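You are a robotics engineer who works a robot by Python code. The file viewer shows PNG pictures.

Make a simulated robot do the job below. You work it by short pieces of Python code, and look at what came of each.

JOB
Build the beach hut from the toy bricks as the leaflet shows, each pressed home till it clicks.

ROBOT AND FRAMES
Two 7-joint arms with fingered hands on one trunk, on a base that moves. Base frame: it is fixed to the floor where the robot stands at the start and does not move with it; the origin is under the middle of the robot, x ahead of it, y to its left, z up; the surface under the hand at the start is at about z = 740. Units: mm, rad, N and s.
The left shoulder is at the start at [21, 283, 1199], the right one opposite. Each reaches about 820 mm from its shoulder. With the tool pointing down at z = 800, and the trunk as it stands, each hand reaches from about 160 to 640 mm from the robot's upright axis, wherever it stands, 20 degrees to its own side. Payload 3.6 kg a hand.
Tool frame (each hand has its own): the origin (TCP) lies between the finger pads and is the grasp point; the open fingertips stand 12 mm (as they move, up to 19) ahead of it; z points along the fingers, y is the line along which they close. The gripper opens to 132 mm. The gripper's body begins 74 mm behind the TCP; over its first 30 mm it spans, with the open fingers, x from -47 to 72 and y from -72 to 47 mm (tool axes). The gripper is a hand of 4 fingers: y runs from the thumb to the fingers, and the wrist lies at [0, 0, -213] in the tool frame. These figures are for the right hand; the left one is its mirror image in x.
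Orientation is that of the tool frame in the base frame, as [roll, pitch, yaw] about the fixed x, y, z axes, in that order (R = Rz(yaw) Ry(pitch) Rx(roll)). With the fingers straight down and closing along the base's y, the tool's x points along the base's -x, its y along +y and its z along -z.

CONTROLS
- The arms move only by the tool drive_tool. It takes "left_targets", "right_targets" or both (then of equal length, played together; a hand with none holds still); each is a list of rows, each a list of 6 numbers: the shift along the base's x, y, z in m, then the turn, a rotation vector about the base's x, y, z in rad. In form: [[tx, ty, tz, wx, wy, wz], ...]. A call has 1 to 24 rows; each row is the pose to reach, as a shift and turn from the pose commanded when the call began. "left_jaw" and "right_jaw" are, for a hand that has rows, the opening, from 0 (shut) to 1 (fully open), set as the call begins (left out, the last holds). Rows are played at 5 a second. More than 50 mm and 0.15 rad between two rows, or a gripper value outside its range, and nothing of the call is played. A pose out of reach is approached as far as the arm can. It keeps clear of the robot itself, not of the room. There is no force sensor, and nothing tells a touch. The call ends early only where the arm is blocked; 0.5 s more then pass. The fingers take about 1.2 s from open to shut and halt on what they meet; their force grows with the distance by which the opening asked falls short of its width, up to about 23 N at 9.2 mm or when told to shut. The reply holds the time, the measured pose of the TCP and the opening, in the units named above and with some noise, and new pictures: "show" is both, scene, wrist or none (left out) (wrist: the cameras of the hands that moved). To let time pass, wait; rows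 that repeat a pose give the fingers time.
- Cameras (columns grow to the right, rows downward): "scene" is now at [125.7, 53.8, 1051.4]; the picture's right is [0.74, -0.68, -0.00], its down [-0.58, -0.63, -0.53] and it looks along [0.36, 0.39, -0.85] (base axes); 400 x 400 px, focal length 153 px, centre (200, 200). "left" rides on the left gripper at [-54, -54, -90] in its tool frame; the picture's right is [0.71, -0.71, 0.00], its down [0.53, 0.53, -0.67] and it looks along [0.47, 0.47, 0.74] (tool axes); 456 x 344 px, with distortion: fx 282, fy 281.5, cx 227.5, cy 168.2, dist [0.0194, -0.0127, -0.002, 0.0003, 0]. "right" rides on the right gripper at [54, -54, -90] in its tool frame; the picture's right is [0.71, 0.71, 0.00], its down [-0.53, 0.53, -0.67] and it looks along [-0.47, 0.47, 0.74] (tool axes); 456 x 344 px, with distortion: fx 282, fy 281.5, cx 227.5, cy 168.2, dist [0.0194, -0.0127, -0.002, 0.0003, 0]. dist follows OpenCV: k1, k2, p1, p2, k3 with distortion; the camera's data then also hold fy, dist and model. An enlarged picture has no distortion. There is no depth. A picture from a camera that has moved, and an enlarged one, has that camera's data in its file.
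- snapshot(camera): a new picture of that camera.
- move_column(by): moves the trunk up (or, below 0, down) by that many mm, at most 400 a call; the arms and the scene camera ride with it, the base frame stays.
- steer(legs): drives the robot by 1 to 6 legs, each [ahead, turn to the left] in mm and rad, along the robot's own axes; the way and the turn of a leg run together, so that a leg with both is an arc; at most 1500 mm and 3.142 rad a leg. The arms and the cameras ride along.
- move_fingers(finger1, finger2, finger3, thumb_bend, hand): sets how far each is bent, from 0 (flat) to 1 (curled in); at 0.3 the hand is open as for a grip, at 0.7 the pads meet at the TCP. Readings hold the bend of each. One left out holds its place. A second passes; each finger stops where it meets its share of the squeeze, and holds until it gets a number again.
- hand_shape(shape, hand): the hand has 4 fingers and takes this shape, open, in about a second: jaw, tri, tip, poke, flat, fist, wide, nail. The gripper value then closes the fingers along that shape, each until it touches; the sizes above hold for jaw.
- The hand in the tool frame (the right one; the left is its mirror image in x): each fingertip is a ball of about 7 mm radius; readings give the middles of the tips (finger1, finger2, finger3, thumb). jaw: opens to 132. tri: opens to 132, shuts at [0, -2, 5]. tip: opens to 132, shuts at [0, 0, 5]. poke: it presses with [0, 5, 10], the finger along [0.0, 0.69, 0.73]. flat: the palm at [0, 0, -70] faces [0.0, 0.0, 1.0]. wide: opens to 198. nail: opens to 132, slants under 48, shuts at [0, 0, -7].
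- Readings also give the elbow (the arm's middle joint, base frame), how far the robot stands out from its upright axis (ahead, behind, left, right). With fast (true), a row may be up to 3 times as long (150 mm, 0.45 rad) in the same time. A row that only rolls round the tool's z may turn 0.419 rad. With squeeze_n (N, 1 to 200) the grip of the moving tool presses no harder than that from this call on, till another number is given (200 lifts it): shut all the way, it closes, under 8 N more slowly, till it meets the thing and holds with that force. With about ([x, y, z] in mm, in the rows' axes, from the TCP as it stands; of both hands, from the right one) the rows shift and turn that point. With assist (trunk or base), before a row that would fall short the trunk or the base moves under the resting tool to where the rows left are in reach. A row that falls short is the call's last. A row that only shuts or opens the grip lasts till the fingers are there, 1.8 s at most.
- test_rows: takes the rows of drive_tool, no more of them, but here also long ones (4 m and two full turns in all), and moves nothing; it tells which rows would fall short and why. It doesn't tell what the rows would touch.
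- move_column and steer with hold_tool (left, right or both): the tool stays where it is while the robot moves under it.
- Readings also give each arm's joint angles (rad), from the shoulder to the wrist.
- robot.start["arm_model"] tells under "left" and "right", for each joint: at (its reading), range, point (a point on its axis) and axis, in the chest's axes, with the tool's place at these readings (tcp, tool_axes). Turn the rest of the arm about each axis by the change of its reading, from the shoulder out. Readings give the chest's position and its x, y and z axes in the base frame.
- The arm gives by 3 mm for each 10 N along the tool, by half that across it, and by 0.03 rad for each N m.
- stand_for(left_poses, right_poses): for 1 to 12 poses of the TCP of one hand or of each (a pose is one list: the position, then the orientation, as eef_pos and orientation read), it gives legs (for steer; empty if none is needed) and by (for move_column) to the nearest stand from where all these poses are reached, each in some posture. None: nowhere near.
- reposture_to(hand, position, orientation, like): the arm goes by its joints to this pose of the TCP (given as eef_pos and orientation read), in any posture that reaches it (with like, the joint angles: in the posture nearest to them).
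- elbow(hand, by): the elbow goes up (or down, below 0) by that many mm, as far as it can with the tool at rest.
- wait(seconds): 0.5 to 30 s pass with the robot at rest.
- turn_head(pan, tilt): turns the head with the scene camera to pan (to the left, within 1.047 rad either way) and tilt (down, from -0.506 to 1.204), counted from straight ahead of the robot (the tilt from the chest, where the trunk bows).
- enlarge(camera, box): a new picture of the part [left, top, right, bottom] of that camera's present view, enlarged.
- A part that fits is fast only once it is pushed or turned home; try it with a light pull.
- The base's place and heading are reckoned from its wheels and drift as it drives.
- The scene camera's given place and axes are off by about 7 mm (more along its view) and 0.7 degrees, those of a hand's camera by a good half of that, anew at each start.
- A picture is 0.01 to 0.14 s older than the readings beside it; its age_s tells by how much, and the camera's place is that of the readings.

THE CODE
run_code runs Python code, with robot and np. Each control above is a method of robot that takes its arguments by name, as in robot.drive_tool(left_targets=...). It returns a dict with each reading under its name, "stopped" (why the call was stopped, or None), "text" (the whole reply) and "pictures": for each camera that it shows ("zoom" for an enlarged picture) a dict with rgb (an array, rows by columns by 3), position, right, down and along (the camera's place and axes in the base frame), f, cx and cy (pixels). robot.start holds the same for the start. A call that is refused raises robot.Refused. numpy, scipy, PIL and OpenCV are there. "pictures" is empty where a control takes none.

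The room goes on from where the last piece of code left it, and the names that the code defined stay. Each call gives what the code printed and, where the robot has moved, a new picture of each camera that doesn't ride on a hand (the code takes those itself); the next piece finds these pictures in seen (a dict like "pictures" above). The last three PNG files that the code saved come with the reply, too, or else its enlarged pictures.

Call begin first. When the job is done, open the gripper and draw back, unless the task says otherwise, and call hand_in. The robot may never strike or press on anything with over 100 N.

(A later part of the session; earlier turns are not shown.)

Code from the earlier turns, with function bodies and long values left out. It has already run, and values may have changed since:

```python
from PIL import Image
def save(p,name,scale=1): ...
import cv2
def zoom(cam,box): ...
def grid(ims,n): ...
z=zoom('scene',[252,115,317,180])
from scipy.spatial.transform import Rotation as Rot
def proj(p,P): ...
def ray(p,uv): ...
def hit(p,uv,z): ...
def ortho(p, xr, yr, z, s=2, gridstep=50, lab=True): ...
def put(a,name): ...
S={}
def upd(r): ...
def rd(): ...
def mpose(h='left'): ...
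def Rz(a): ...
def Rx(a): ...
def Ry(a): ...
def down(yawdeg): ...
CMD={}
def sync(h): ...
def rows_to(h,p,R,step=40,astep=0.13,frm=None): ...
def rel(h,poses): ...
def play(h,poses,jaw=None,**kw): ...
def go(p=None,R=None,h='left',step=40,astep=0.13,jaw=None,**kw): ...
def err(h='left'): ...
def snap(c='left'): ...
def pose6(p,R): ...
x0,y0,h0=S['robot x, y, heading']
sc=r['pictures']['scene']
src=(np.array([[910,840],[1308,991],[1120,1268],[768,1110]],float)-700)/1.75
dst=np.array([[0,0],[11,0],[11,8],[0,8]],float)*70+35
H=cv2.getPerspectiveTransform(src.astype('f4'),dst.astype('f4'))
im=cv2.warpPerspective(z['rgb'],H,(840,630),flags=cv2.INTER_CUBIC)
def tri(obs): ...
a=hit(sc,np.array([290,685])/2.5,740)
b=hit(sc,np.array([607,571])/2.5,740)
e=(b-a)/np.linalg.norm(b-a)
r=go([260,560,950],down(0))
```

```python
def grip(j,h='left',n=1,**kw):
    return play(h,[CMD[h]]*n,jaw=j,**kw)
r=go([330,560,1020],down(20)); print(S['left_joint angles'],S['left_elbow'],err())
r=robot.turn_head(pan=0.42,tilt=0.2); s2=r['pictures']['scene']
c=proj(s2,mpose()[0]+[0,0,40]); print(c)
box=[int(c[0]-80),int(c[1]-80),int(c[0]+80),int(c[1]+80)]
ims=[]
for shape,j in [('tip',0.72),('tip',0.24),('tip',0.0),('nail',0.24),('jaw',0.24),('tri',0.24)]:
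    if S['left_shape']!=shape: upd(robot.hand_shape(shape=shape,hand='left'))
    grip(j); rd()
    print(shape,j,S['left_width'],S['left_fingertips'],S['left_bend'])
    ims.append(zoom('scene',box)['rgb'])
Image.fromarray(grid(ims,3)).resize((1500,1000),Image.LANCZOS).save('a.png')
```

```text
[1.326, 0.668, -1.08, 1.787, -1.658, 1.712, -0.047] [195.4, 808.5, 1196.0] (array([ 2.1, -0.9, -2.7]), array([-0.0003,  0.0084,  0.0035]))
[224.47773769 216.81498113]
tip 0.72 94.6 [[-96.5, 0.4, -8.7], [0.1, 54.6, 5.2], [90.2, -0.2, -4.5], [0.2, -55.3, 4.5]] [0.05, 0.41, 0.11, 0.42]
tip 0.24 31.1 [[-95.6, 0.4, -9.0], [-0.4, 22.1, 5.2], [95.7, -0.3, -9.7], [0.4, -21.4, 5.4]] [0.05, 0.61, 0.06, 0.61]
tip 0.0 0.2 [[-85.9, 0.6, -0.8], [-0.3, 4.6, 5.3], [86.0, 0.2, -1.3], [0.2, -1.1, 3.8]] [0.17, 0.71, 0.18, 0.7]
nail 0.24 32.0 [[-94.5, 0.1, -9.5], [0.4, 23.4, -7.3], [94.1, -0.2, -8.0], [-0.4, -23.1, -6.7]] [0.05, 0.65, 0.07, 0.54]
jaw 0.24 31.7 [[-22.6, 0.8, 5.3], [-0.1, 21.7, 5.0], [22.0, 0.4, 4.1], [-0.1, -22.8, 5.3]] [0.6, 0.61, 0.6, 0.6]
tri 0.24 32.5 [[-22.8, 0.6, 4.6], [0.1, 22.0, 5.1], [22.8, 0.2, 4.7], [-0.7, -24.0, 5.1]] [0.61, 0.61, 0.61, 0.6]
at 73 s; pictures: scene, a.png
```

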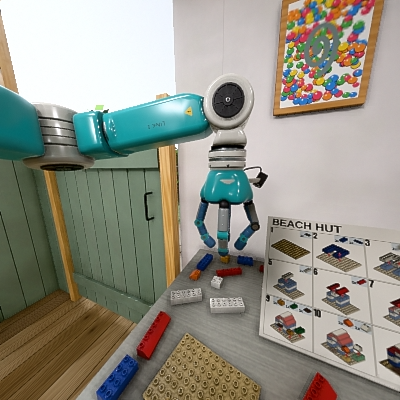

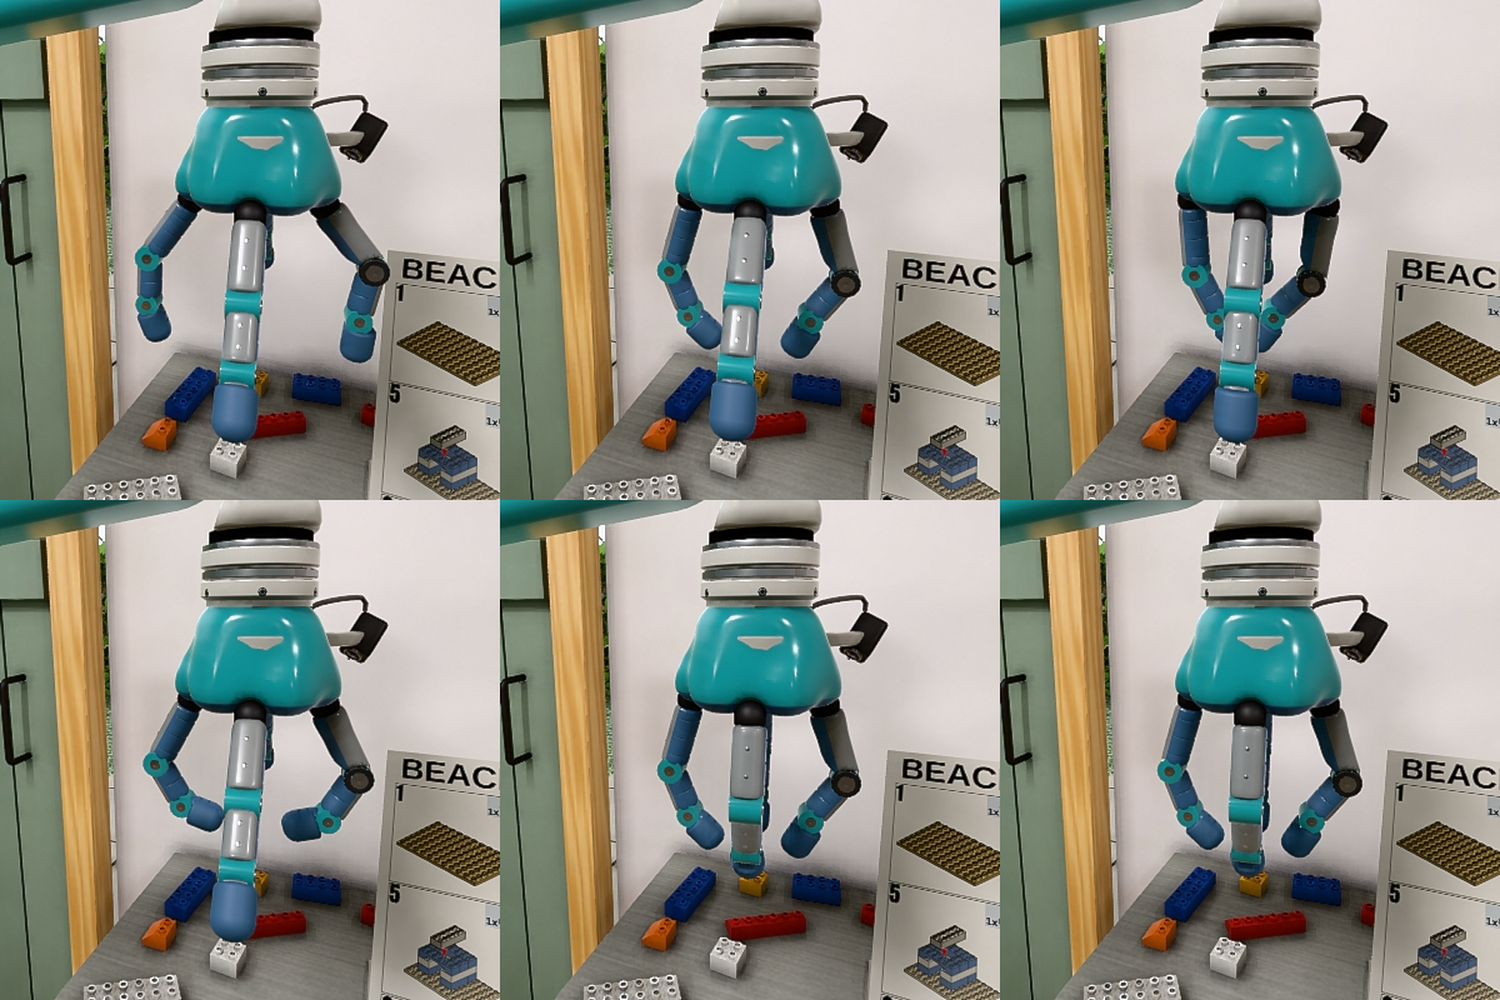

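```python
upd(robot.hand_shape(shape='tip',hand='left'))
r=go([330,560,1020],down(-70)); print(S['left_joint angles'],S['left_elbow'],err())
ims=[];ims2=[]
for f in [0.0,0.7,0.8,0.9,1.0]:
    upd(robot.move_fingers(finger1=f,finger3=f,finger2=0.55,thumb_bend=0.55,hand='left'))
    rd()
    print(f,S['left_shape'],S['left_width'],S['left_fingertips'],S['left_bend'])
    ims.append(zoom('scene',box)['rgb']); ims2.append(snap()['rgb'])
upd(robot.hand_shape(shape='poke',hand='left'));rd();print(S['left_shape'],S['left_width'],S['left_fingertips'],S['left_bend'])
ims.append(zoom('scene',box)['rgb']); ims2.append(snap()['rgb'])
Image.fromarray(grid(ims,3)).resize((1500,1000),Image.LANCZOS).save('a.png')
put(grid(ims2,3),'b.png')
```

```text
[1.36, 0.693, -1.121, 1.796, -1.63, 1.672, -1.616] [194.2, 816.2, 1208.6] (array([ 1.5,  0.5, -0.2]), array([-0.004 ,  0.0024, -0.0009]))
0.0 fingers 91.9 [[-99.8, -0.6, -13.2], [-0.3, 32.6, 5.2], [97.9, -1.0, -11.9], [0.2, -32.2, 5.2]] [0.0, 0.55, 0.0, 0.55]
0.7 fingers 35.1 [[-37.9, -0.3, 11.9], [-0.1, 31.0, 5.1], [35.7, -0.4, 9.3], [0.2, -32.2, 5.2]] [0.49, 0.55, 0.51, 0.55]
0.8 fingers 17.4 [[-4.1, 0.0, 1.4], [-0.1, 31.0, 5.1], [4.2, -0.8, 0.7], [0.2, -32.2, 5.2]] [0.73, 0.55, 0.73, 0.55]
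0.9 fingers 17.3 [[-5.2, 0.2, 1.3], [-0.1, 31.0, 5.1], [2.4, -0.2, -1.3], [0.2, -32.2, 5.2]] [0.72, 0.55, 0.74, 0.55]
1.0 fingers 17.3 [[-5.2, 0.2, 1.3], [-0.1, 31.0, 5.1], [2.4, -0.2, -1.3], [0.2, -32.2, 5.2]] [0.72, 0.55, 0.74, 0.55]
poke 0.0 [[-19.5, 0.0, -27.2], [0.3, 20.0, -27.4], [19.7, -0.3, -27.1], [-0.3, 1.1, 5.2]] [0.76, 0.77, 0.77, 0.91]
at 87 s; pictures: scene, a.png, b.png
```

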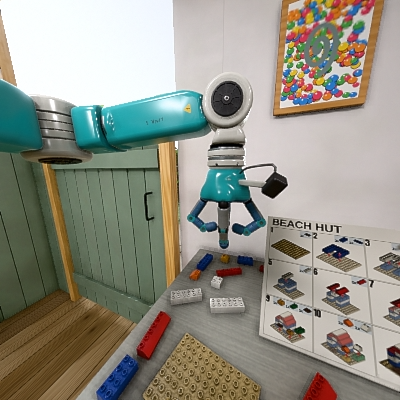

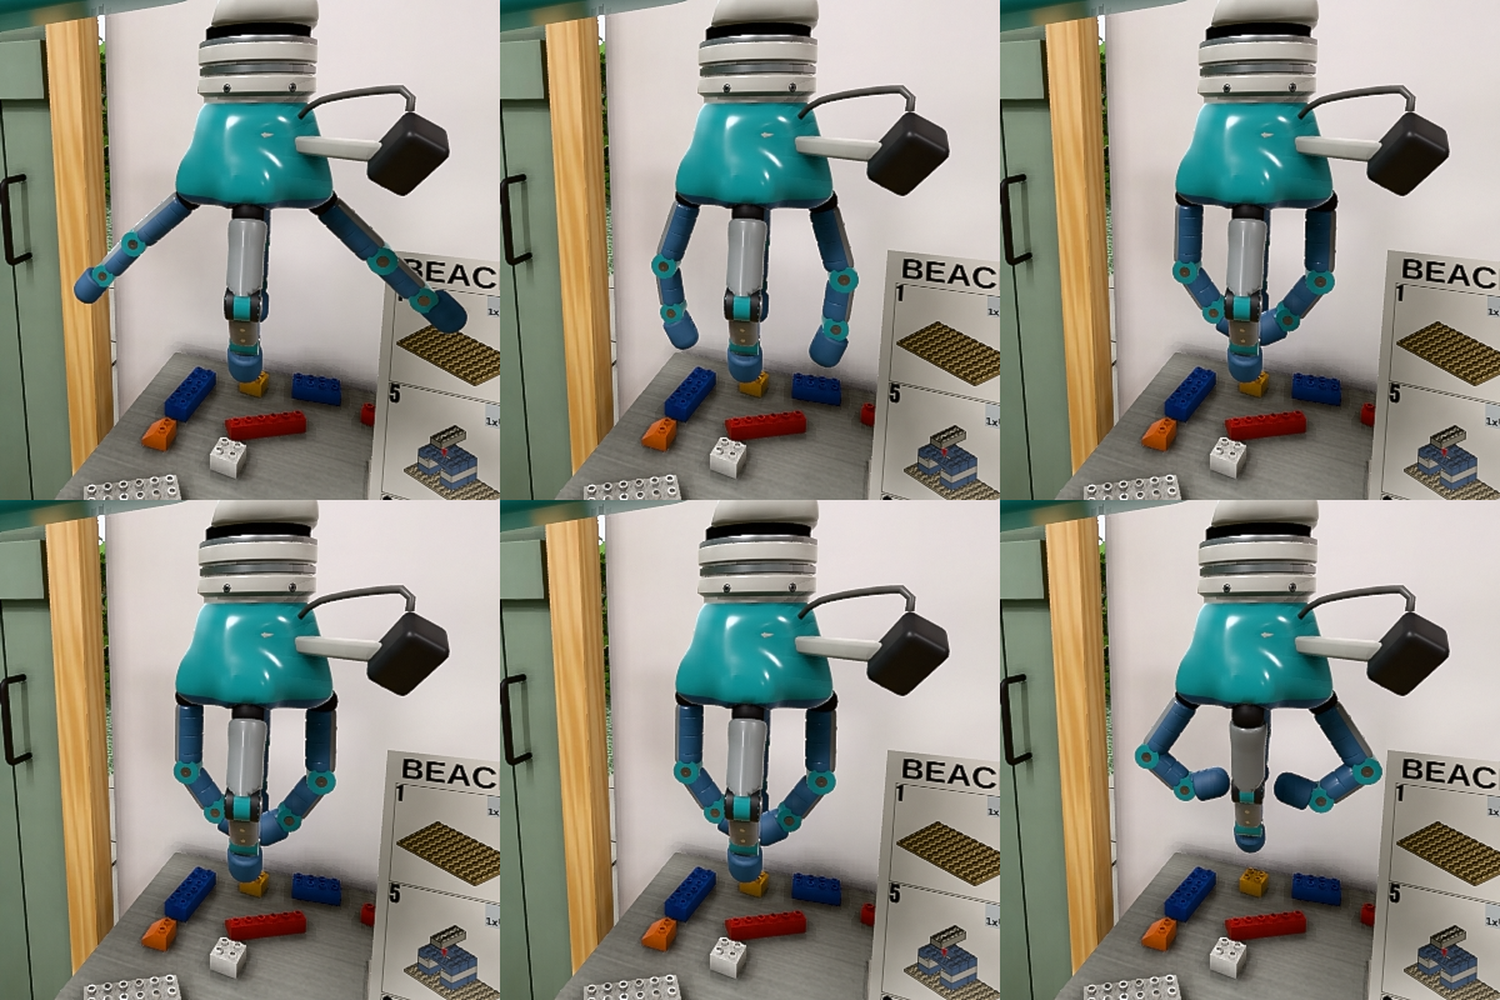

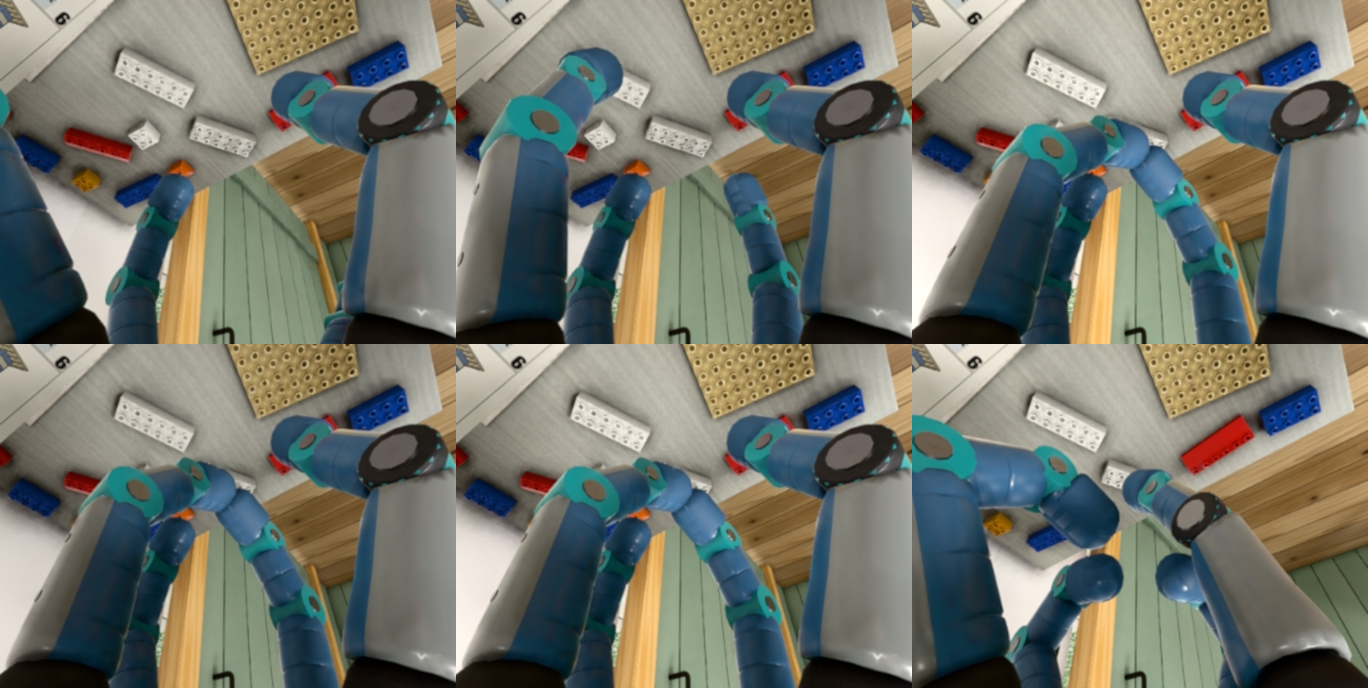

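```python
upd(robot.hand_shape(shape='wide',hand='left'))
r=go([265,560,900],down(0)); 
r=go([275,555,790],down(0)); rd(); print(S['left_joint angles'],S['left_elbow'],err())
pl=snap(); save(pl,'l.png',2)
zz=zoom('left',[171,100,285,186]); print(zz['rgb'].shape,{k:v for k,v in zz.items() if k!='rgb'}); save(zz,'a.png',2)
put(ortho(pl,(180,345),(460,670),750,5,10),'b.png')
for i in range(5):
    rd(); print(S['left_eef_pos'],S['left_orientation'],snap()['position'],snap()['along'])
```

```text
[0.937, 0.571, -1.335, 1.751, -2.117, 1.412, -0.38] [145.1, 806.1, 1068.1] (array([1.1, 2.3, 1.9]), array([ 0.0026, -0.001 ,  0.0016]))
(347, 456, 3) {'position': array([329.2, 503. , 881.5]), 'right': array([-0.7054, -0.7088, -0.0019]), 'down': array([-0.5277,  0.5235,  0.669 ]), 'along': array([-0.4731,  0.4729, -0.7433]), 'f': 1128.8, 'cx': 226.1, 'cy': 273.9, 'age_s': 0.023}
[276.1, 557.4, 791.9] [3.139, 0.001, -3.14] [329.2 503.  881.5] [-0.4731  0.4729 -0.7433]
[276.1, 557.4, 791.9] [3.139, 0.001, -3.14] [329.2 503.  881.4] [-0.4732  0.4729 -0.7432]
[276.1, 557.3, 791.9] [3.139, 0.001, -3.14] [329.2 503.  881.4] [-0.4732  0.4729 -0.7433]
[276.1, 557.3, 791.9] [3.139, 0.001, -3.14] [329.2 503.  881.4] [-0.4732  0.4729 -0.7433]
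[276.1, 557.3, 791.9] [3.139, 0.001, -3.14] [329.2 503.  881.4] [-0.4732  0.4729 -0.7433]
at 95 s; pictures: scene, l.png, a.png, b.png
```

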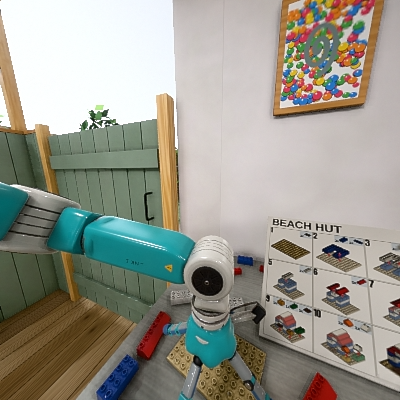

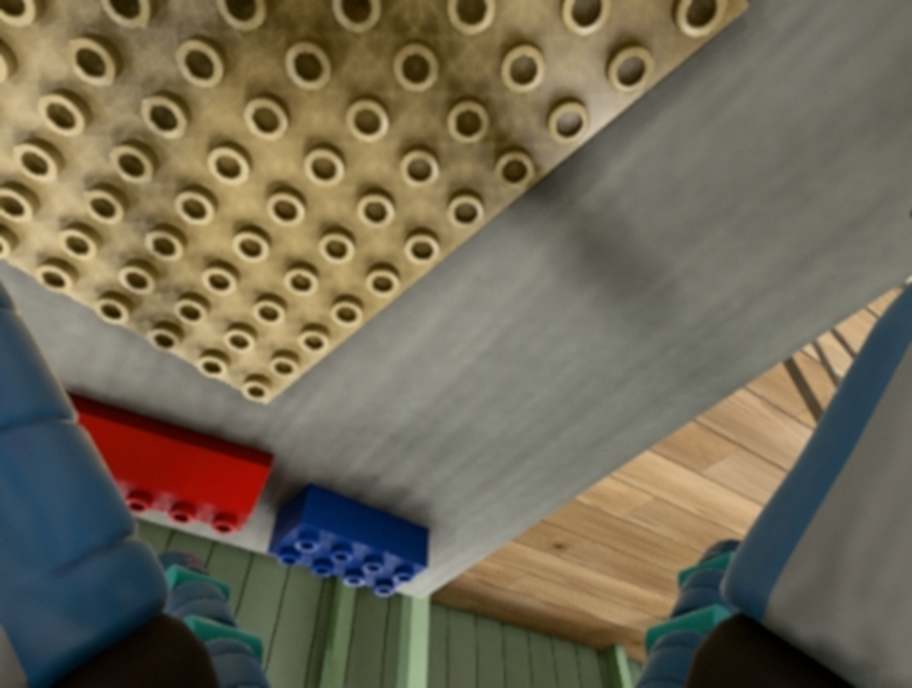

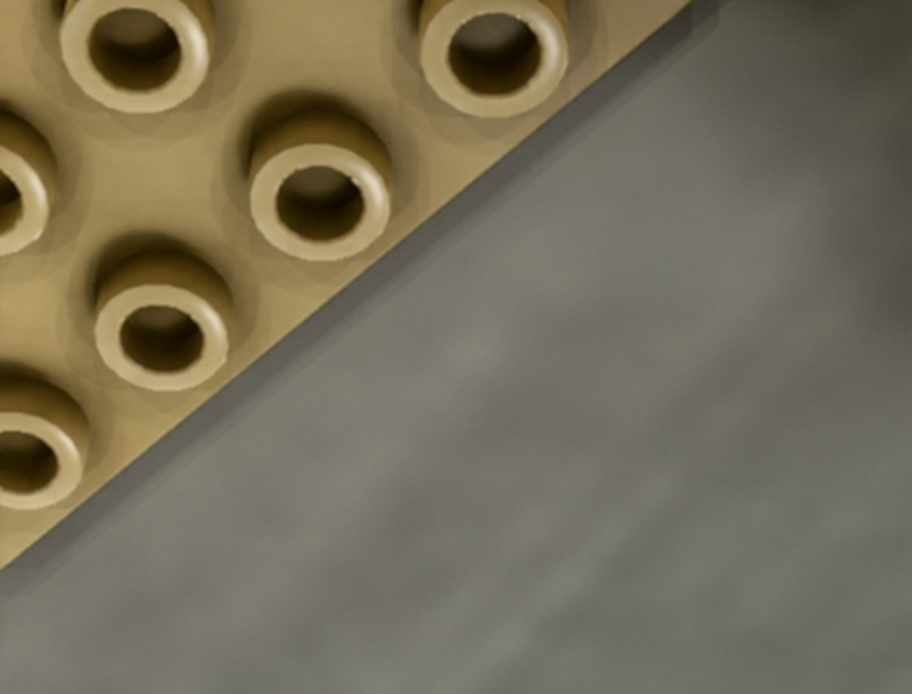

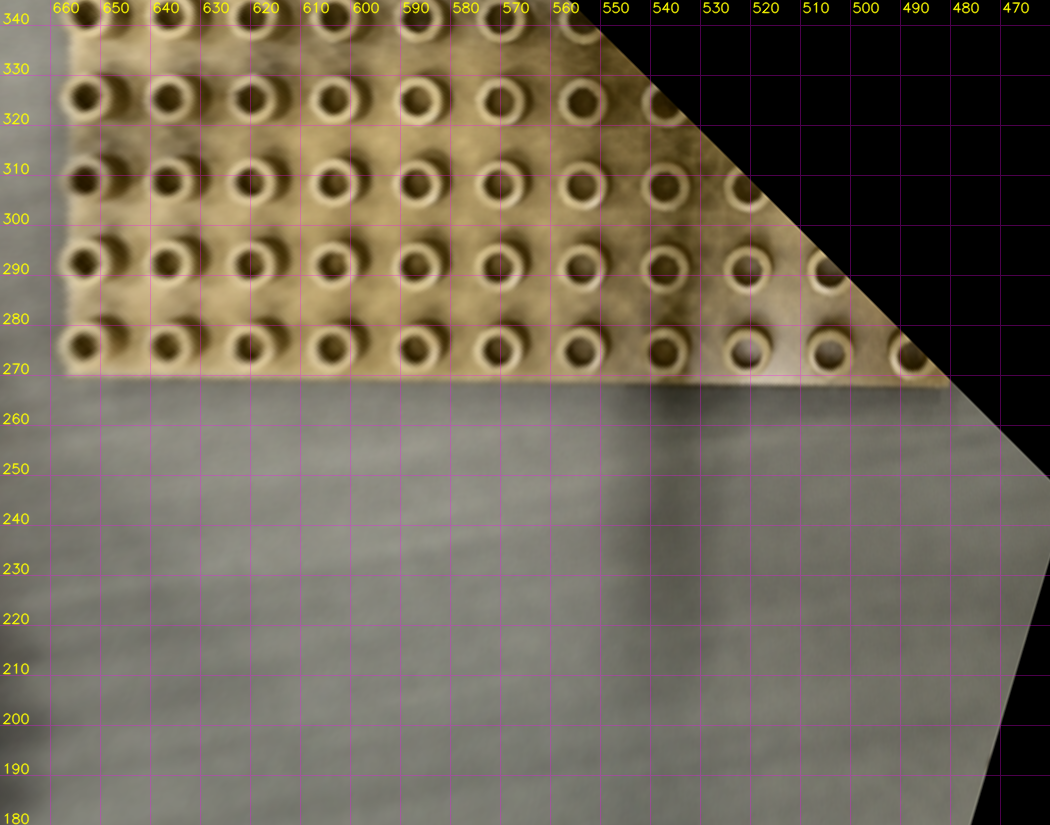

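```python
r=go([330,520,1000],down(0)); rd()
pl=snap()
s2=robot.turn_head(pan=0.1,tilt=0.8)['pictures']['scene']
put(ortho(pl,(100,600),(400,850),750,1.5),'b.png')
put(ortho(s2,(100,800),(0,850),750,1.5),'a.png')
print(S['robot x, y, heading'],S['chest position'],s2['position'],pl['position'])
```

```text
[-73.4, 378.2, 0.179] [-66.5, 378.1, 1215.2] [  87.9  414.1 1084.8] [ 381.7  466.8 1090.2]
at 98 s; pictures: scene, b.png, a.png
```

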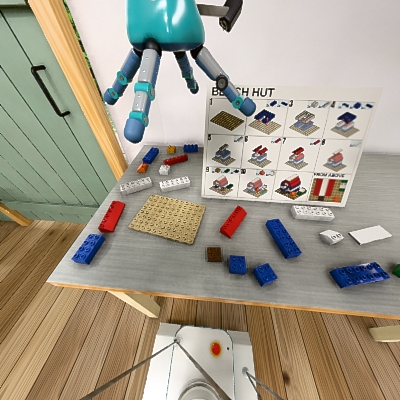

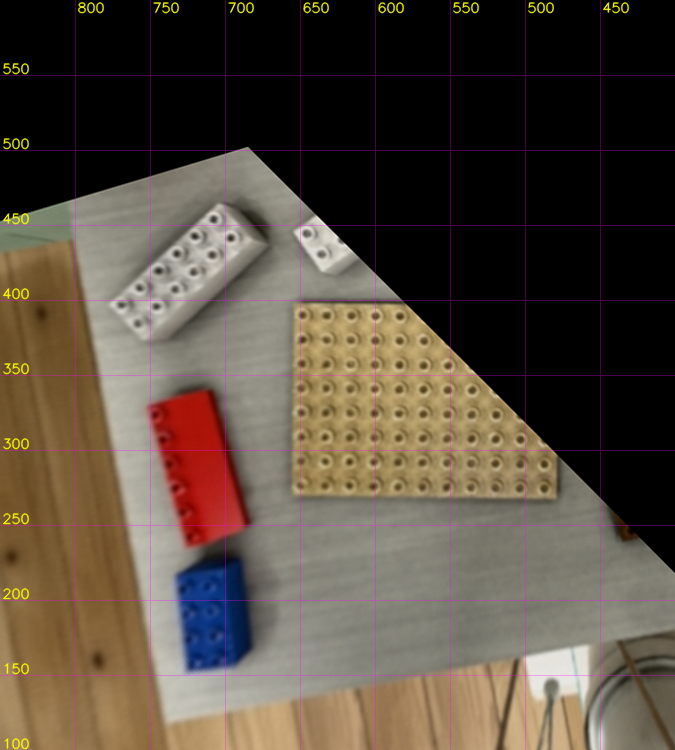

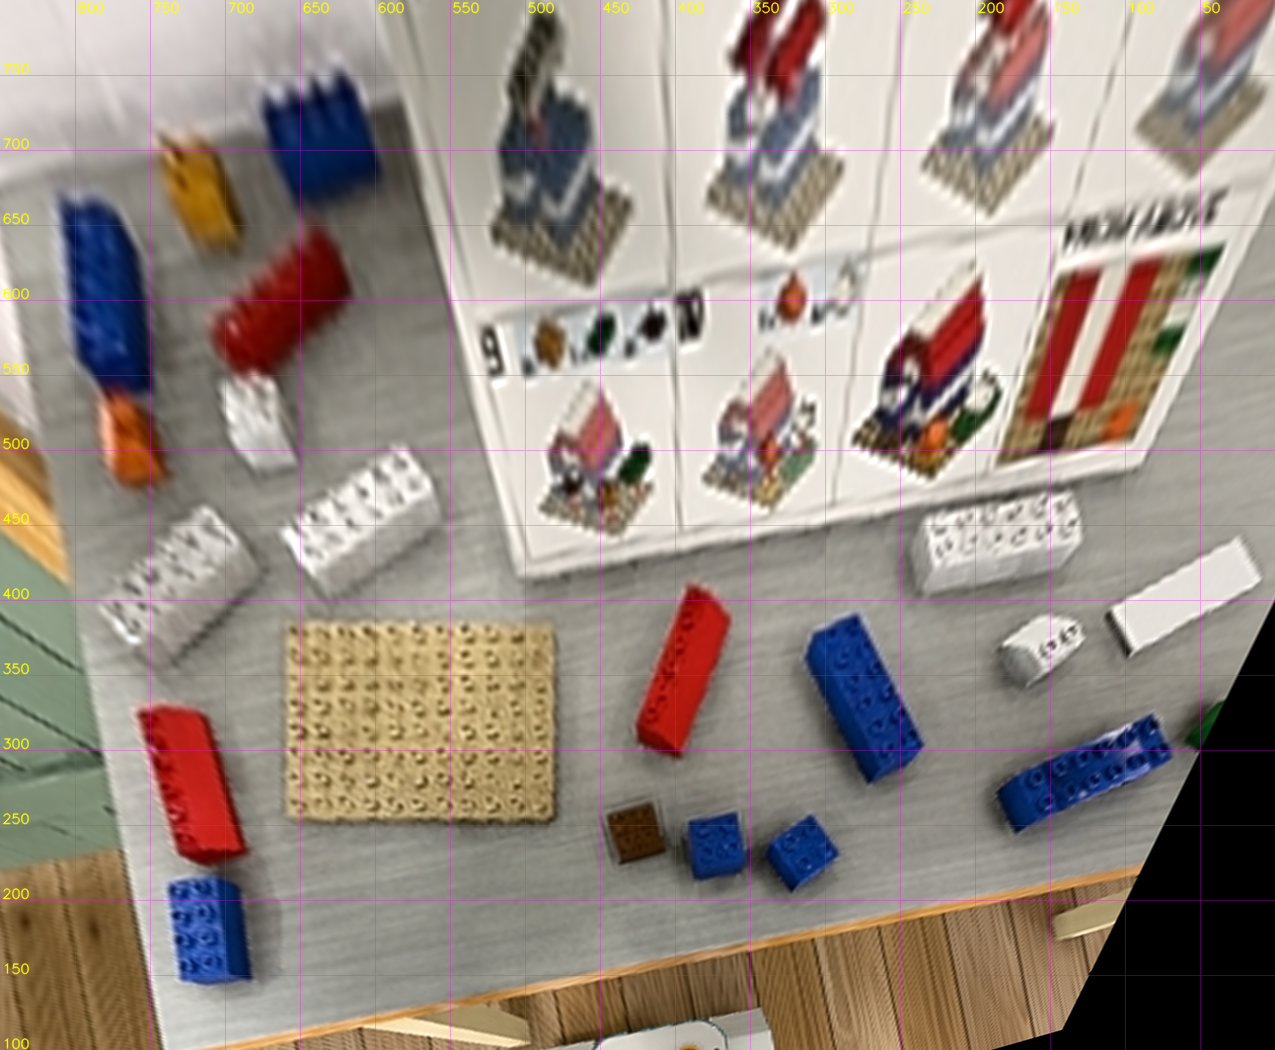

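```python
import pickle
def shot(c='left',boxes=()):
    ps=[snap(c)]+[zoom(c,b) for b in boxes]
    rd()
    return dict(ps=ps,pose=mpose(c if c!='scene' else 'left'),q=list(S[(c if c!='scene' else 'left')+'_joint angles']))
def shot2(c='left',boxes=()):
    rd(); return shot(c,boxes)
def fine(p=None,R=None,h='left',tol=0.25,atol=0.002,n=4):
    # closed loop on the measured pose; p,R = wanted measured pose
    for i in range(n):
        rd(); pm,Rm=mpose(h)
        e=np.asarray(p)-pm; w=Rot.from_matrix(R@Rm.T).as_rotvec()
        if np.linalg.norm(e)<tol and np.linalg.norm(w)<atol: break
        go(CMD[h][0]+e,Rot.from_rotvec(w).as_matrix()@CMD[h][1],h=h)
    return np.round(e,2),np.round(w,4)
CB=[114,50,342,222]
cal=[]
C=np.array([325,568,0.])
for dp,R in [([0,0,790],down(0)),([20,-30,830],down(0)),([-10,0,790],down(-45)),([-25,0,800],down(-90)),([-10,20,850],down(-90)),
             ([0,0,790],down(0)),([0,0,790],down(45)),([0,10,790],down(90)),([-10,30,840],down(90)),([0,10,790],down(135)),([-10,0,800],down(160))]:
    print(robot.test_rows(left_targets=rel('left',[(C+dp,R)]))['text'][:80])
    if len(cal)==0: go(C+[0,0,900],R)
    go(C+dp,R); cal.append(shot2('left',[CB])); print(np.round(S['left_joint angles'],2),err())
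put(grid([c['ps'][0]['rgb'] for c in cal],4),'a.png')
```

```text
every row is in reach
left fingertips at the last pose, as now bent (base frame)
[ 0.98  0.52 -1.3   1.54 -2.06  1.38 -0.54] (array([ 2.2,  0.5, -0.2]), array([0.0026, 0.    , 0.0016]))
every row is in reach
left fingertips at the last pose, as now bent (base frame)
[ 1.07  0.46 -1.26  1.5  -1.99  1.45 -0.52] (array([4.2, 0.7, 1.6]), array([0.0026, 0.    , 0.0016]))
every row is in reach
left fingertips at the last pose, as now bent (base frame)
[ 1.05  0.56 -1.42  1.59 -1.99  1.3  -1.26] (array([ 2.4, -0.7,  1.3]), array([-0.0004,  0.0018,  0.0008]))
every row is in reach
left fingertips at the last pose, as now bent (base frame)
[ 1.12  0.6  -1.51  1.68 -1.95  1.25 -1.96] (array([ 0.7, -1.8, -0.9]), array([0.001 , 0.0036, 0.0002]))
every row is in reach
left fingertips at the last pose, as now bent (base frame)
[ 1.19  0.7  -1.45  1.75 -1.86  1.31 -2.  ] (array([-1.9, -1.2, -0.2]), array([0.001 , 0.0036, 0.0002]))
every row is in reach
left fingertips at the last pose, as now bent (base frame)
[ 1.    0.54 -1.33  1.56 -2.03  1.35 -0.52] (array([-0.8, -0.8, -0.3]), array([-0.0066,  0.002 ,  0.0006]))
every row is in reach
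left fingertips at the last pose, as now bent (base frame)
[ 0.91  0.51 -1.2   1.55 -2.12  1.44  0.21] (array([ 0.2, -0.8, -0.2]), array([-0.001 ,  0.0047,  0.0012]))
every row is in reach
left fingertips at the last pose, as now bent (base frame)
[ 0.82  0.49 -1.08  1.55 -2.21  1.52  0.92] (array([ 1. , -1.6, -1.5]), array([-0.001 ,  0.0016,  0.0018]))
every row is in reach
left fingertips at the last pose, as now bent (base frame)
[ 0.83  0.58 -1.    1.72 -2.14  1.64  0.95] (array([ 0.1, -1.3, -0.5]), array([-0.001 ,  0.0016,  0.0018]))
every row is in reach
left fingertips at the last pose, as now bent (base frame)
[ 0.72  0.43 -0.93  1.55 -2.33  1.62  1.63] (array([-1.2,  0.9, -2.8]), array([-0.0003, -0.0025,  0.0044]))
every row is in reach
left fingertips at the last pose, as now bent (base frame)
[ 0.69  0.4  -0.89  1.61 -2.37  1.69  2.08] (array([-0.1, -1.6,  0. ]), array([-0.0006,  0.0002,  0.0031]))
at 127 s; pictures: scene, a.png
```

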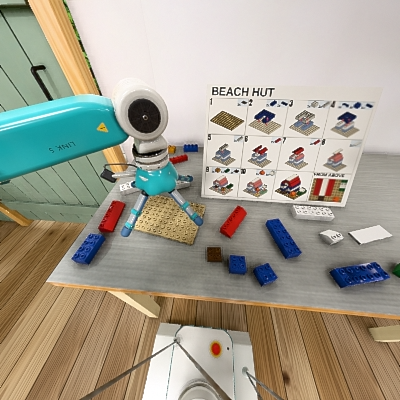

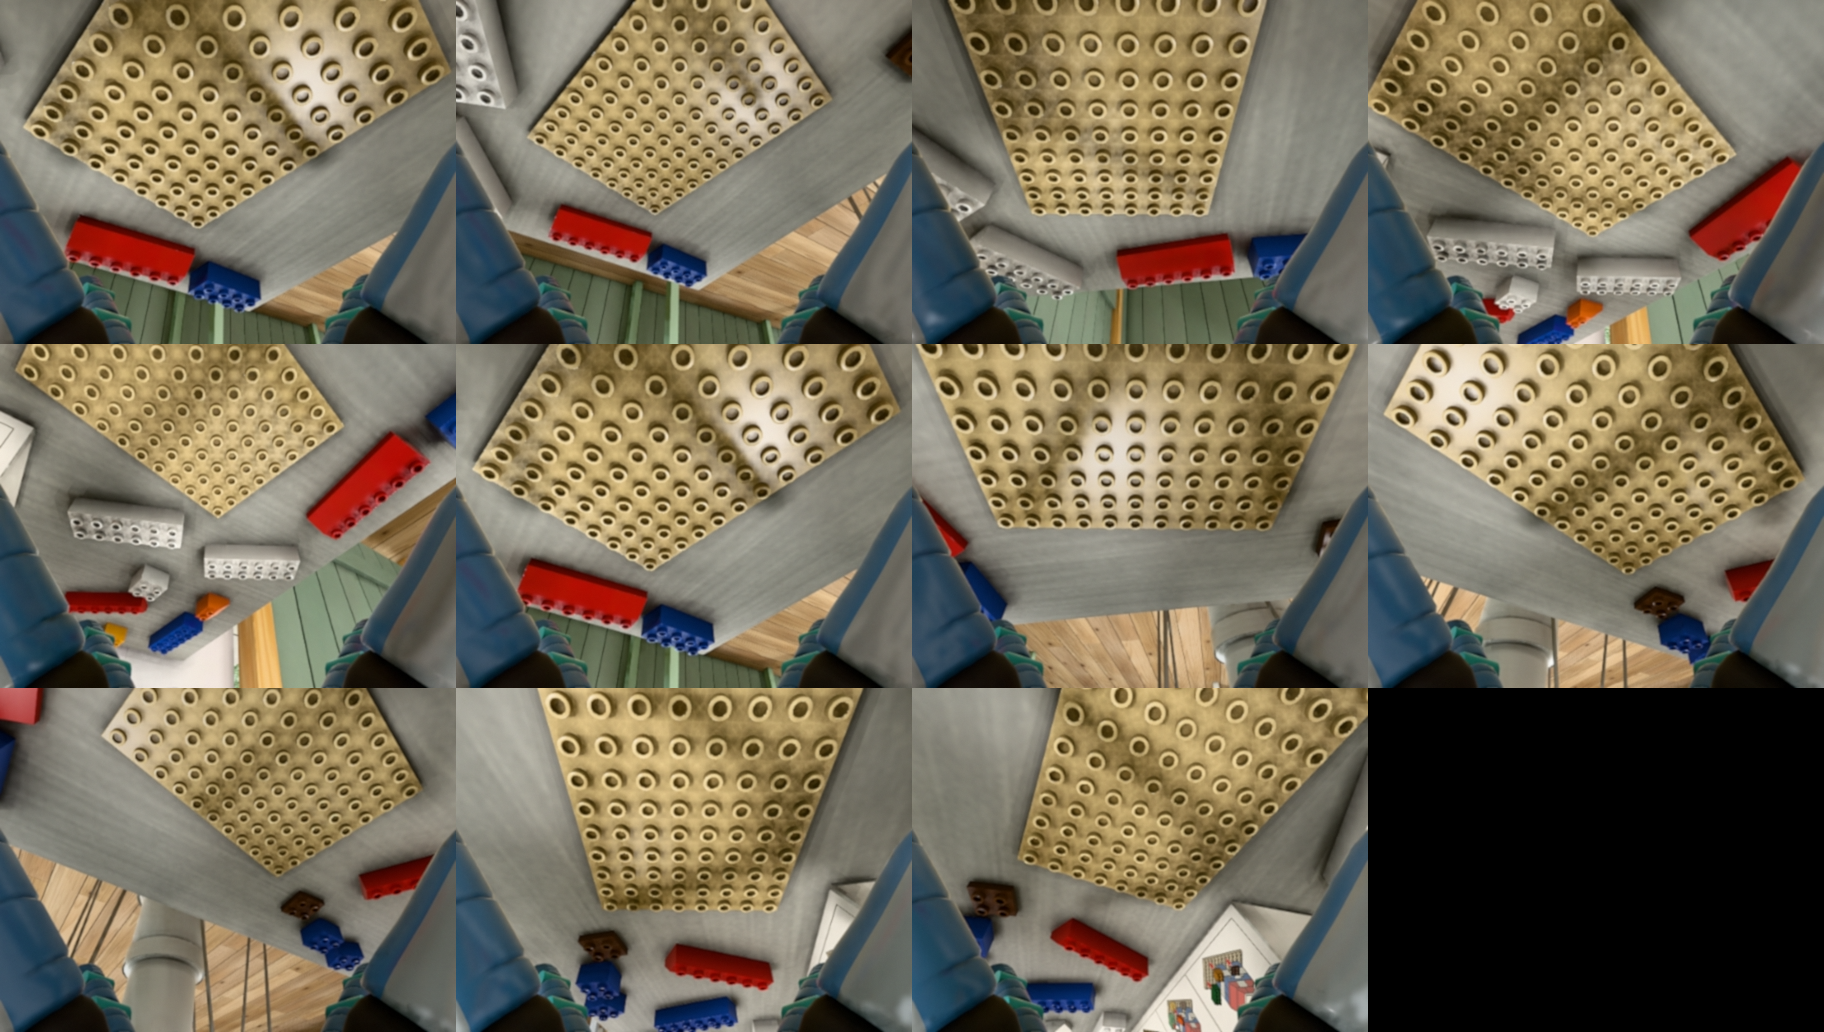

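```python
from scipy.optimize import least_squares
from scipy.ndimage import map_coordinates, gaussian_filter, maximum_filter
def mkT(p,R):
    T=np.eye(4);T[:3,:3]=R;T[:3,3]=p;return T
def v2T(v): return mkT(v[:3],Rot.from_rotvec(v[3:6]).as_matrix())
def T2v(T): return np.r_[T[:3,3],Rot.from_matrix(T[:3,:3]).as_rotvec()]
def ap(T,P): return np.asarray(P,float)@T[:3,:3].T+T[:3,3]
inv=np.linalg.inv
def camT(p):
    R=np.stack([p['right'],p['down'],p['along']],1); U,_,V=np.linalg.svd(R); return mkT(p['position'],U@V)
def withT(p,T,sh=0.0):
    q=dict(p); q['position']=T[:3,3].copy();q['right']=T[:3,0].copy();q['down']=T[:3,1].copy();q['along']=T[:3,2].copy()
    q['cx']=p['cx']+sh;q['cy']=p['cy']+sh
    return q
TCn=[inv(mkT(*c['pose']))@camT(c['ps'][0]) for c in cal]
print(np.round([T2v(T) for T in TCn],4))
def gray(p):
    if '_g' not in p: p['_g']=p['rgb'].astype(np.float32).mean(2)
    return p['_g']
def samp(g,uv): return map_coordinates(g,[uv[...,1],uv[...,0]],order=1,mode='nearest')
def inimg(p,uv,m=3):
    h,w=p['rgb'].shape[:2]; return (uv[...,0]>m)&(uv[...,0]<w-1-m)&(uv[...,1]>m)&(uv[...,1]<h-1-m)
def find_rings(p,T,xr,yr,s=3,rin=2.8,rout=4.5,thr=0.45):
    xs=np.arange(xr[0],xr[1],1/s);ys=np.arange(yr[0],yr[1],1/s)
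    X,Y=np.meshgrid(xs,ys,indexing='ij'); P=ap(T,np.stack([X,Y,0*X],-1)); uv=proj(p,P)
    o=samp(gray(p),uv).astype(np.float32); ok=inimg(p,uv,0)
    k=int(np.ceil(rout*s)); a=np.arange(-k,k+1)/s; rr=np.hypot(*np.meshgrid(a,a))
    t=((rr>rin)).astype(np.float32); m=(rr<rout-0.3).astype(np.float32); t=(t-(t*m).sum()/m.sum())*m
    num=cv2.filter2D(o,-1,t); mu=cv2.filter2D(o,-1,m/m.sum()); var=cv2.filter2D(o*o,-1,m/m.sum())-mu*mu
    n=num/np.sqrt(np.maximum(var,1)*m.sum()*(t*t).sum())
    n[cv2.erode(ok.astype('u1'),np.ones((2*k+1,2*k+1),'u1'))==0]=0
    pk=(n==maximum_filter(n,int(9*s)))&(n>thr)
    return np.stack([X[pk],Y[pk],n[pk]],-1)
def refine_ring(p,T,c,rin=2.8,w=1.2):
    th=np.linspace(0,2*np.pi,40,endpoint=False); d=np.stack([np.cos(th),np.sin(th),0*th],-1)
    c=np.array([c[0],c[1],0.]); r=rin
    for it in range(3):
        rs=np.linspace(r-w,r+w,33)
        v=samp(gray(p),proj(p,ap(T,c+d[:,None,:]*rs[None,:,None])))
        g=np.maximum(np.gradient(v,axis=1),0)**3*np.hanning(33)
        re=(g*rs).sum(1)/(g.sum(1)+1e-9)
        A=np.c_[d[:,:2],np.ones(40)]; W=np.ones(40)
        for k in range(3):
            x=np.linalg.lstsq(A*W[:,None],re*W,rcond=None)[0]; e=re-A@x; W=1/np.sqrt(1+(e/0.15)**2)
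        c[:2]+=x[:2]
    return c,x[2],np.median(abs(e))
obs=[]
for ci,c in enumerate(cal):
    for pi,p in enumerate(c['ps']):
        T=mkT([0,0,754],np.eye(3))
        pk=find_rings(p,T,(245,410),(465,675))
        out=[refine_ring(p,T,k) for k in pk]
        out=[o for o in out if o[2]<0.12]
        P=np.array([o[0] for o in out]); 
        obs.append((ci,pi,P,proj(p,ap(T,P))))
        print(ci,pi,len(pk),len(out),np.round(np.median([o[1] for o in out]),2),np.round(P.min(0)[:2],1),np.round(P.max(0)[:2],1))
```

```text
[[-52.6138 -53.9509 -89.9402  -0.6926   0.2861  -0.7484]
 [-53.2131 -54.3516 -90.0412  -0.691    0.289   -0.7507]
 [-53.3941 -53.433  -90.8685  -0.6952   0.286   -0.7454]
 [-53.097  -54.4412 -91.8581  -0.6939   0.2861  -0.7491]
 [-52.7977 -53.539  -91.2611  -0.6943   0.2897  -0.7502]
 [-53.0854 -53.0357 -91.4587  -0.6955   0.2875  -0.75  ]
 [-53.8121 -51.8028 -90.4506  -0.6923   0.2859  -0.7505]
 [-54.6153 -51.7525 -91.6372  -0.6935   0.2877  -0.7498]
 [-54.8134 -53.5549 -90.3403  -0.6937   0.2881  -0.7488]
 [-54.3829 -54.0543 -90.623   -0.693    0.2859  -0.7465]
 [-54.6975 -54.9573 -89.1326  -0.6925   0.2893  -0.7494]]
0 0 183 104 2.78 [249.2 487.1] [392.8 673.9]
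0 1 92 45 2.91 [275.3 535.4] [372.5 654.3]
1 0 250 133 2.71 [245.4 477.6] [393.1 662.4]
1 1 142 72 2.85 [244.9 502.2] [388.4 647. ]
2 0 182 80 2.76 [245.4 534. ] [389.4 674.3]
2 1 104 52 2.92 [273.9 550.8] [389.3 649.5]
3 0 210 114 2.78 [254.6 485.3] [410.1 674.7]
3 1 117 55 2.93 [270.7 519.1] [385.6 650.2]
4 0 175 96 2.78 [244.8 483.5] [409.2 675. ]
4 1 86 44 2.88 [271.2 550.7] [384.2 667.9]
5 0 185 101 2.79 [244.5 485.1] [390.2 675. ]
5 1 92 47 2.93 [250.6 520.1] [372.6 650.1]
6 0 207 93 2.77 [244.7 489.6] [362.9 675.2]
6 1 95 45 2.92 [248.4 506.6] [341.1 624.6]
7 0 187 107 2.79 [244.9 465.6] [388.6 654.6]
7 1 97 47 2.9 [245.3 491.7] [373.2 621.7]
8 0 209 115 2.74 [244.8 472.5] [390.7 665.1]
8 1 118 42 2.87 [248.  484.2] [356.7 638.8]
9 0 212 94 2.73 [249.4 464.6] [409.  624.6]
9 1 102 50 2.88 [271.9 496.1] [385.1 608.3]
10 0 185 90 2.75 [245.  464.9] [409.1 637.9]
10 1 111 54 2.88 [270.8 482.1] [409.1 605.8]
at 127 s; pictures: none, as the robot has not moved
```

```python
GR=np.array([[16*(3.5-j),16*(5-i),0] for i in range(11) for j in range(8)],float)
def kin(c): return mkT(*c['pose'])
def pnp(p,P,uv,T0):
    # T0: object in camera frame
    pc=withT(p,np.eye(4))
    f=lambda v:(proj(pc,ap(T0@v2T(v),P))-uv).ravel()
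    s=least_squares(f,np.zeros(6),loss='soft_l1',f_scale=0.3)
    return T0@v2T(s.x),np.sqrt(np.mean(s.fun**2))
obs=[]
for ci,c in enumerate(cal):
    Tp=None
    for pi,p in enumerate(c['ps']):
        T=mkT([0,0,754],np.eye(3))
        pk=find_rings(p,T,(245,410),(465,675),thr=0.7)
        out=[refine_ring(p,T,k) for k in pk]
        P=np.array([o[0] for o in out if o[2]<0.12]); uv=proj(p,ap(T,P))
        best=None
        if Tp is None:
            for dx in np.arange(-10,10.1,1):
              for dy in np.arange(-10,10.1,1):
                G=GR[:,:2]+[329+dx,569+dy]; D=np.linalg.norm(P[:,None,:2]-G[None],axis=-1).min(1)
                sc_=np.exp(-D**2/8).sum()
                if best is None or sc_>best[0]: best=(sc_,dx,dy)
            Tp=inv(camT(p))@mkT([329+best[1],569+best[2],754],np.eye(3))
        for it in range(3):
            G=proj(withT(p,np.eye(4)),ap(Tp,GR)); D=np.linalg.norm(uv[:,None]-G[None],axis=-1)
            m=D.min(1)<[6,3,1.5][it]*p['f']/282; idx=D.argmin(1)[m]
            Tp,e=pnp(p,GR[idx],uv[m],Tp)
        obs.append((ci,pi,GR[idx],uv[m],Tp))
        print(ci,pi,len(pk),m.sum(),round(e,2),np.round(T2v(camT(p)@Tp)*[1,1,1,57.3,57.3,57.3],2))
```

```text
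0 0 80 72 0.07 [ 3.3255e+02  5.6712e+02  7.5512e+02 -2.0000e-01 -1.3000e-01 -7.2000e-01]
0 1 41 41 0.1 [ 3.3243e+02  5.6711e+02  7.5521e+02 -1.6000e-01 -1.0000e-01 -7.0000e-01]
1 0 87 81 0.06 [ 3.3254e+02  5.6598e+02  7.5477e+02 -2.9000e-01 -2.0000e-02 -5.5000e-01]
1 1 63 63 0.07 [ 3.3236e+02  5.6597e+02  7.5485e+02 -2.6000e-01 -4.0000e-02 -5.3000e-01]
2 0 68 64 0.07 [ 3.3107e+02  5.6585e+02  7.5640e+02 -1.9000e-01 -6.0000e-02 -7.6000e-01]
2 1 48 48 0.06 [ 3.3098e+02  5.6596e+02  7.5649e+02 -1.2000e-01  2.0000e-02 -7.5000e-01]
3 0 80 78 0.08 [ 3.2620e+02  5.6668e+02  7.5695e+02 -1.7000e-01  4.0000e-02 -6.7000e-01]
3 1 54 53 0.07 [ 3.2616e+02  5.6680e+02  7.5713e+02 -1.9000e-01  7.0000e-02 -6.8000e-01]
4 0 63 60 0.06 [ 3.2648e+02  5.6697e+02  7.5551e+02 -3.0000e-02  1.3000e-01 -5.5000e-01]
4 1 43 41 0.05 [ 3.2643e+02  5.6711e+02  7.5571e+02 -8.0000e-02  1.4000e-01 -5.8000e-01]
5 0 67 66 0.06 [ 3.3269e+02  5.6774e+02  7.5597e+02 -1.6000e-01 -8.0000e-02 -5.9000e-01]
5 1 40 40 0.09 [ 3.3257e+02  5.6773e+02  7.5608e+02 -1.4000e-01 -4.0000e-02 -5.8000e-01]
6 0 71 66 0.08 [ 3.3339e+02  5.7071e+02  7.5517e+02  4.0000e-02 -1.6000e-01 -6.9000e-01]
6 1 35 35 0.11 [ 3.3328e+02  5.7063e+02  7.5520e+02  7.0000e-02 -8.0000e-02 -7.0000e-01]
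7 0 74 73 0.11 [ 3.3211e+02  5.7367e+02  7.5581e+02  1.3000e-01 -1.5000e-01 -6.6000e-01]
7 1 41 41 0.07 [ 3.3213e+02  5.7358e+02  7.5594e+02  1.0000e-01 -1.2000e-01 -6.6000e-01]
8 0 70 67 0.07 [ 3.3299e+02  5.7440e+02  7.5525e+02  1.1000e-01 -1.6000e-01 -6.7000e-01]
8 1 40 40 0.07 [ 3.3303e+02  5.7425e+02  7.5536e+02  9.0000e-02 -1.1000e-01 -6.9000e-01]
9 0 77 72 0.08 [ 3.2879e+02  5.6014e+02  7.5461e+02  1.8000e-01  1.0000e-02 -7.7000e-01]
9 1 49 49 0.08 [ 3.2891e+02  5.6007e+02  7.5472e+02  1.4000e-01 -1.0000e-02 -7.3000e-01]
10 0 71 68 0.08 [ 3.2738e+02  5.7436e+02  7.5498e+02  2.1000e-01  2.0000e-02 -6.1000e-01]
10 1 49 47 0.07 [ 3.2754e+02  5.7435e+02  7.5504e+02  1.5000e-01  0.0000e+00 -5.9000e-01]
at 127 s; pictures: none, as the robot has not moved
```

```python
np.set_printoptions(suppress=True,linewidth=150)
Ts=[]
for ci,pi,G,uv,Tp in obs:
    if pi==0:
        if ci==9: Tp=Tp@mkT([0,16,0],np.eye(3))
        Ts.append(Tp)
TCN=v2T(np.mean([T2v(T) for T in TCn],0)); TCN[:3,3]=[-54,-54,-90]
for name,As in [('cam',[camT(c['ps'][0]) for c in cal]),('eef',[kin(c)@TCN for c in cal])]:
  for usescale in [0,1]:
    def f(x,raw=False):
        X=v2T(x[:6]); W=v2T(x[6:12]+[330,570,754,0,0,0]); out=[]
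        for A,T in zip(As,Ts):
            T=T.copy(); T[:3,3]*=1+x[12]*usescale
            out.append(T2v(inv(W)@A@X@T)*[1,1,1,150,150,150])
        return np.array(out) if raw else np.ravel(out)
    s=least_squares(f,np.zeros(13)); print(name,np.round(s.x,4),np.sqrt(np.mean(s.fun**2)))
    if not usescale: print(np.round(f(s.x,True),2)); globals()['sol_'+name]=s.x
```

```text
cam [  2.3638  24.2901 -20.5664  -0.0032  -0.0165   0.0177  -0.6317   0.1455  33.3001  -0.0002  -0.0001  -0.0357   0.    ] 0.40993055406099743
[[-0.53 -0.27 -0.42 -0.12 -0.01 -0.17]
 [ 0.13 -0.7  -0.64 -0.36  0.27  0.29]
 [ 1.24  0.1   0.89  0.02 -0.18 -0.26]
 [-0.06 -0.44  1.49 -0.12 -0.26 -0.03]
 [-0.17  0.18 -0.02  0.24 -0.01  0.27]
 [-0.28  0.49  0.42 -0.02  0.1   0.19]
 [-0.52 -0.16 -0.36  0.17  0.08 -0.08]
 [-0.26 -0.31  0.29  0.05 -0.   -0.  ]
 [-0.02  0.13 -0.26 -0.   -0.02 -0.04]
 [-0.09  1.15 -0.85  0.01  0.1  -0.29]
 [ 0.56 -0.16 -0.54  0.13 -0.08  0.13]]
cam [  2.3667  24.698  -20.9764  -0.0032  -0.0165   0.0177  -0.6352   0.1459  33.9274  -0.0002  -0.0001  -0.0357  -0.0004] 0.40991204482413107
eef [ -0.0923  18.445  -13.6478  -0.0032   0.0037  -0.0046   0.0346  -0.2288  23.5523  -0.0005   0.0003  -0.0056   0.    ] 0.3825111473274564
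[[-0.05  0.6   0.42 -0.01  0.09 -0.02]
 [-0.55  0.34  0.2   0.02  0.21 -0.04]
 [ 0.45  0.24  0.61 -0.11 -0.16  0.31]
 [-0.13  0.06  0.3   0.08 -0.18  0.02]
 [-0.36 -0.55 -0.69  0.02 -0.03 -0.01]
 [-0.03  0.29 -0.49 -0.28 -0.04  0.06]
 [-0.06 -0.82 -0.01  0.03  0.25 -0.22]
 [ 1.05 -0.35 -0.67  0.11 -0.11 -0.13]
 [ 0.13  0.22  0.03  0.17 -0.09 -0.06]
 [-0.26  1.02 -0.71 -0.07 -0.01  0.13]
 [-0.2  -1.04  1.    0.06  0.07 -0.04]]
eef [ -0.0842  19.4158 -14.2051  -0.0032   0.0036  -0.0045  -0.0098  -0.2195  25.2134  -0.0005   0.0003  -0.0057  -0.0043] 0.37958089438017195
at 127 s; pictures: none, as the robot has not moved
```

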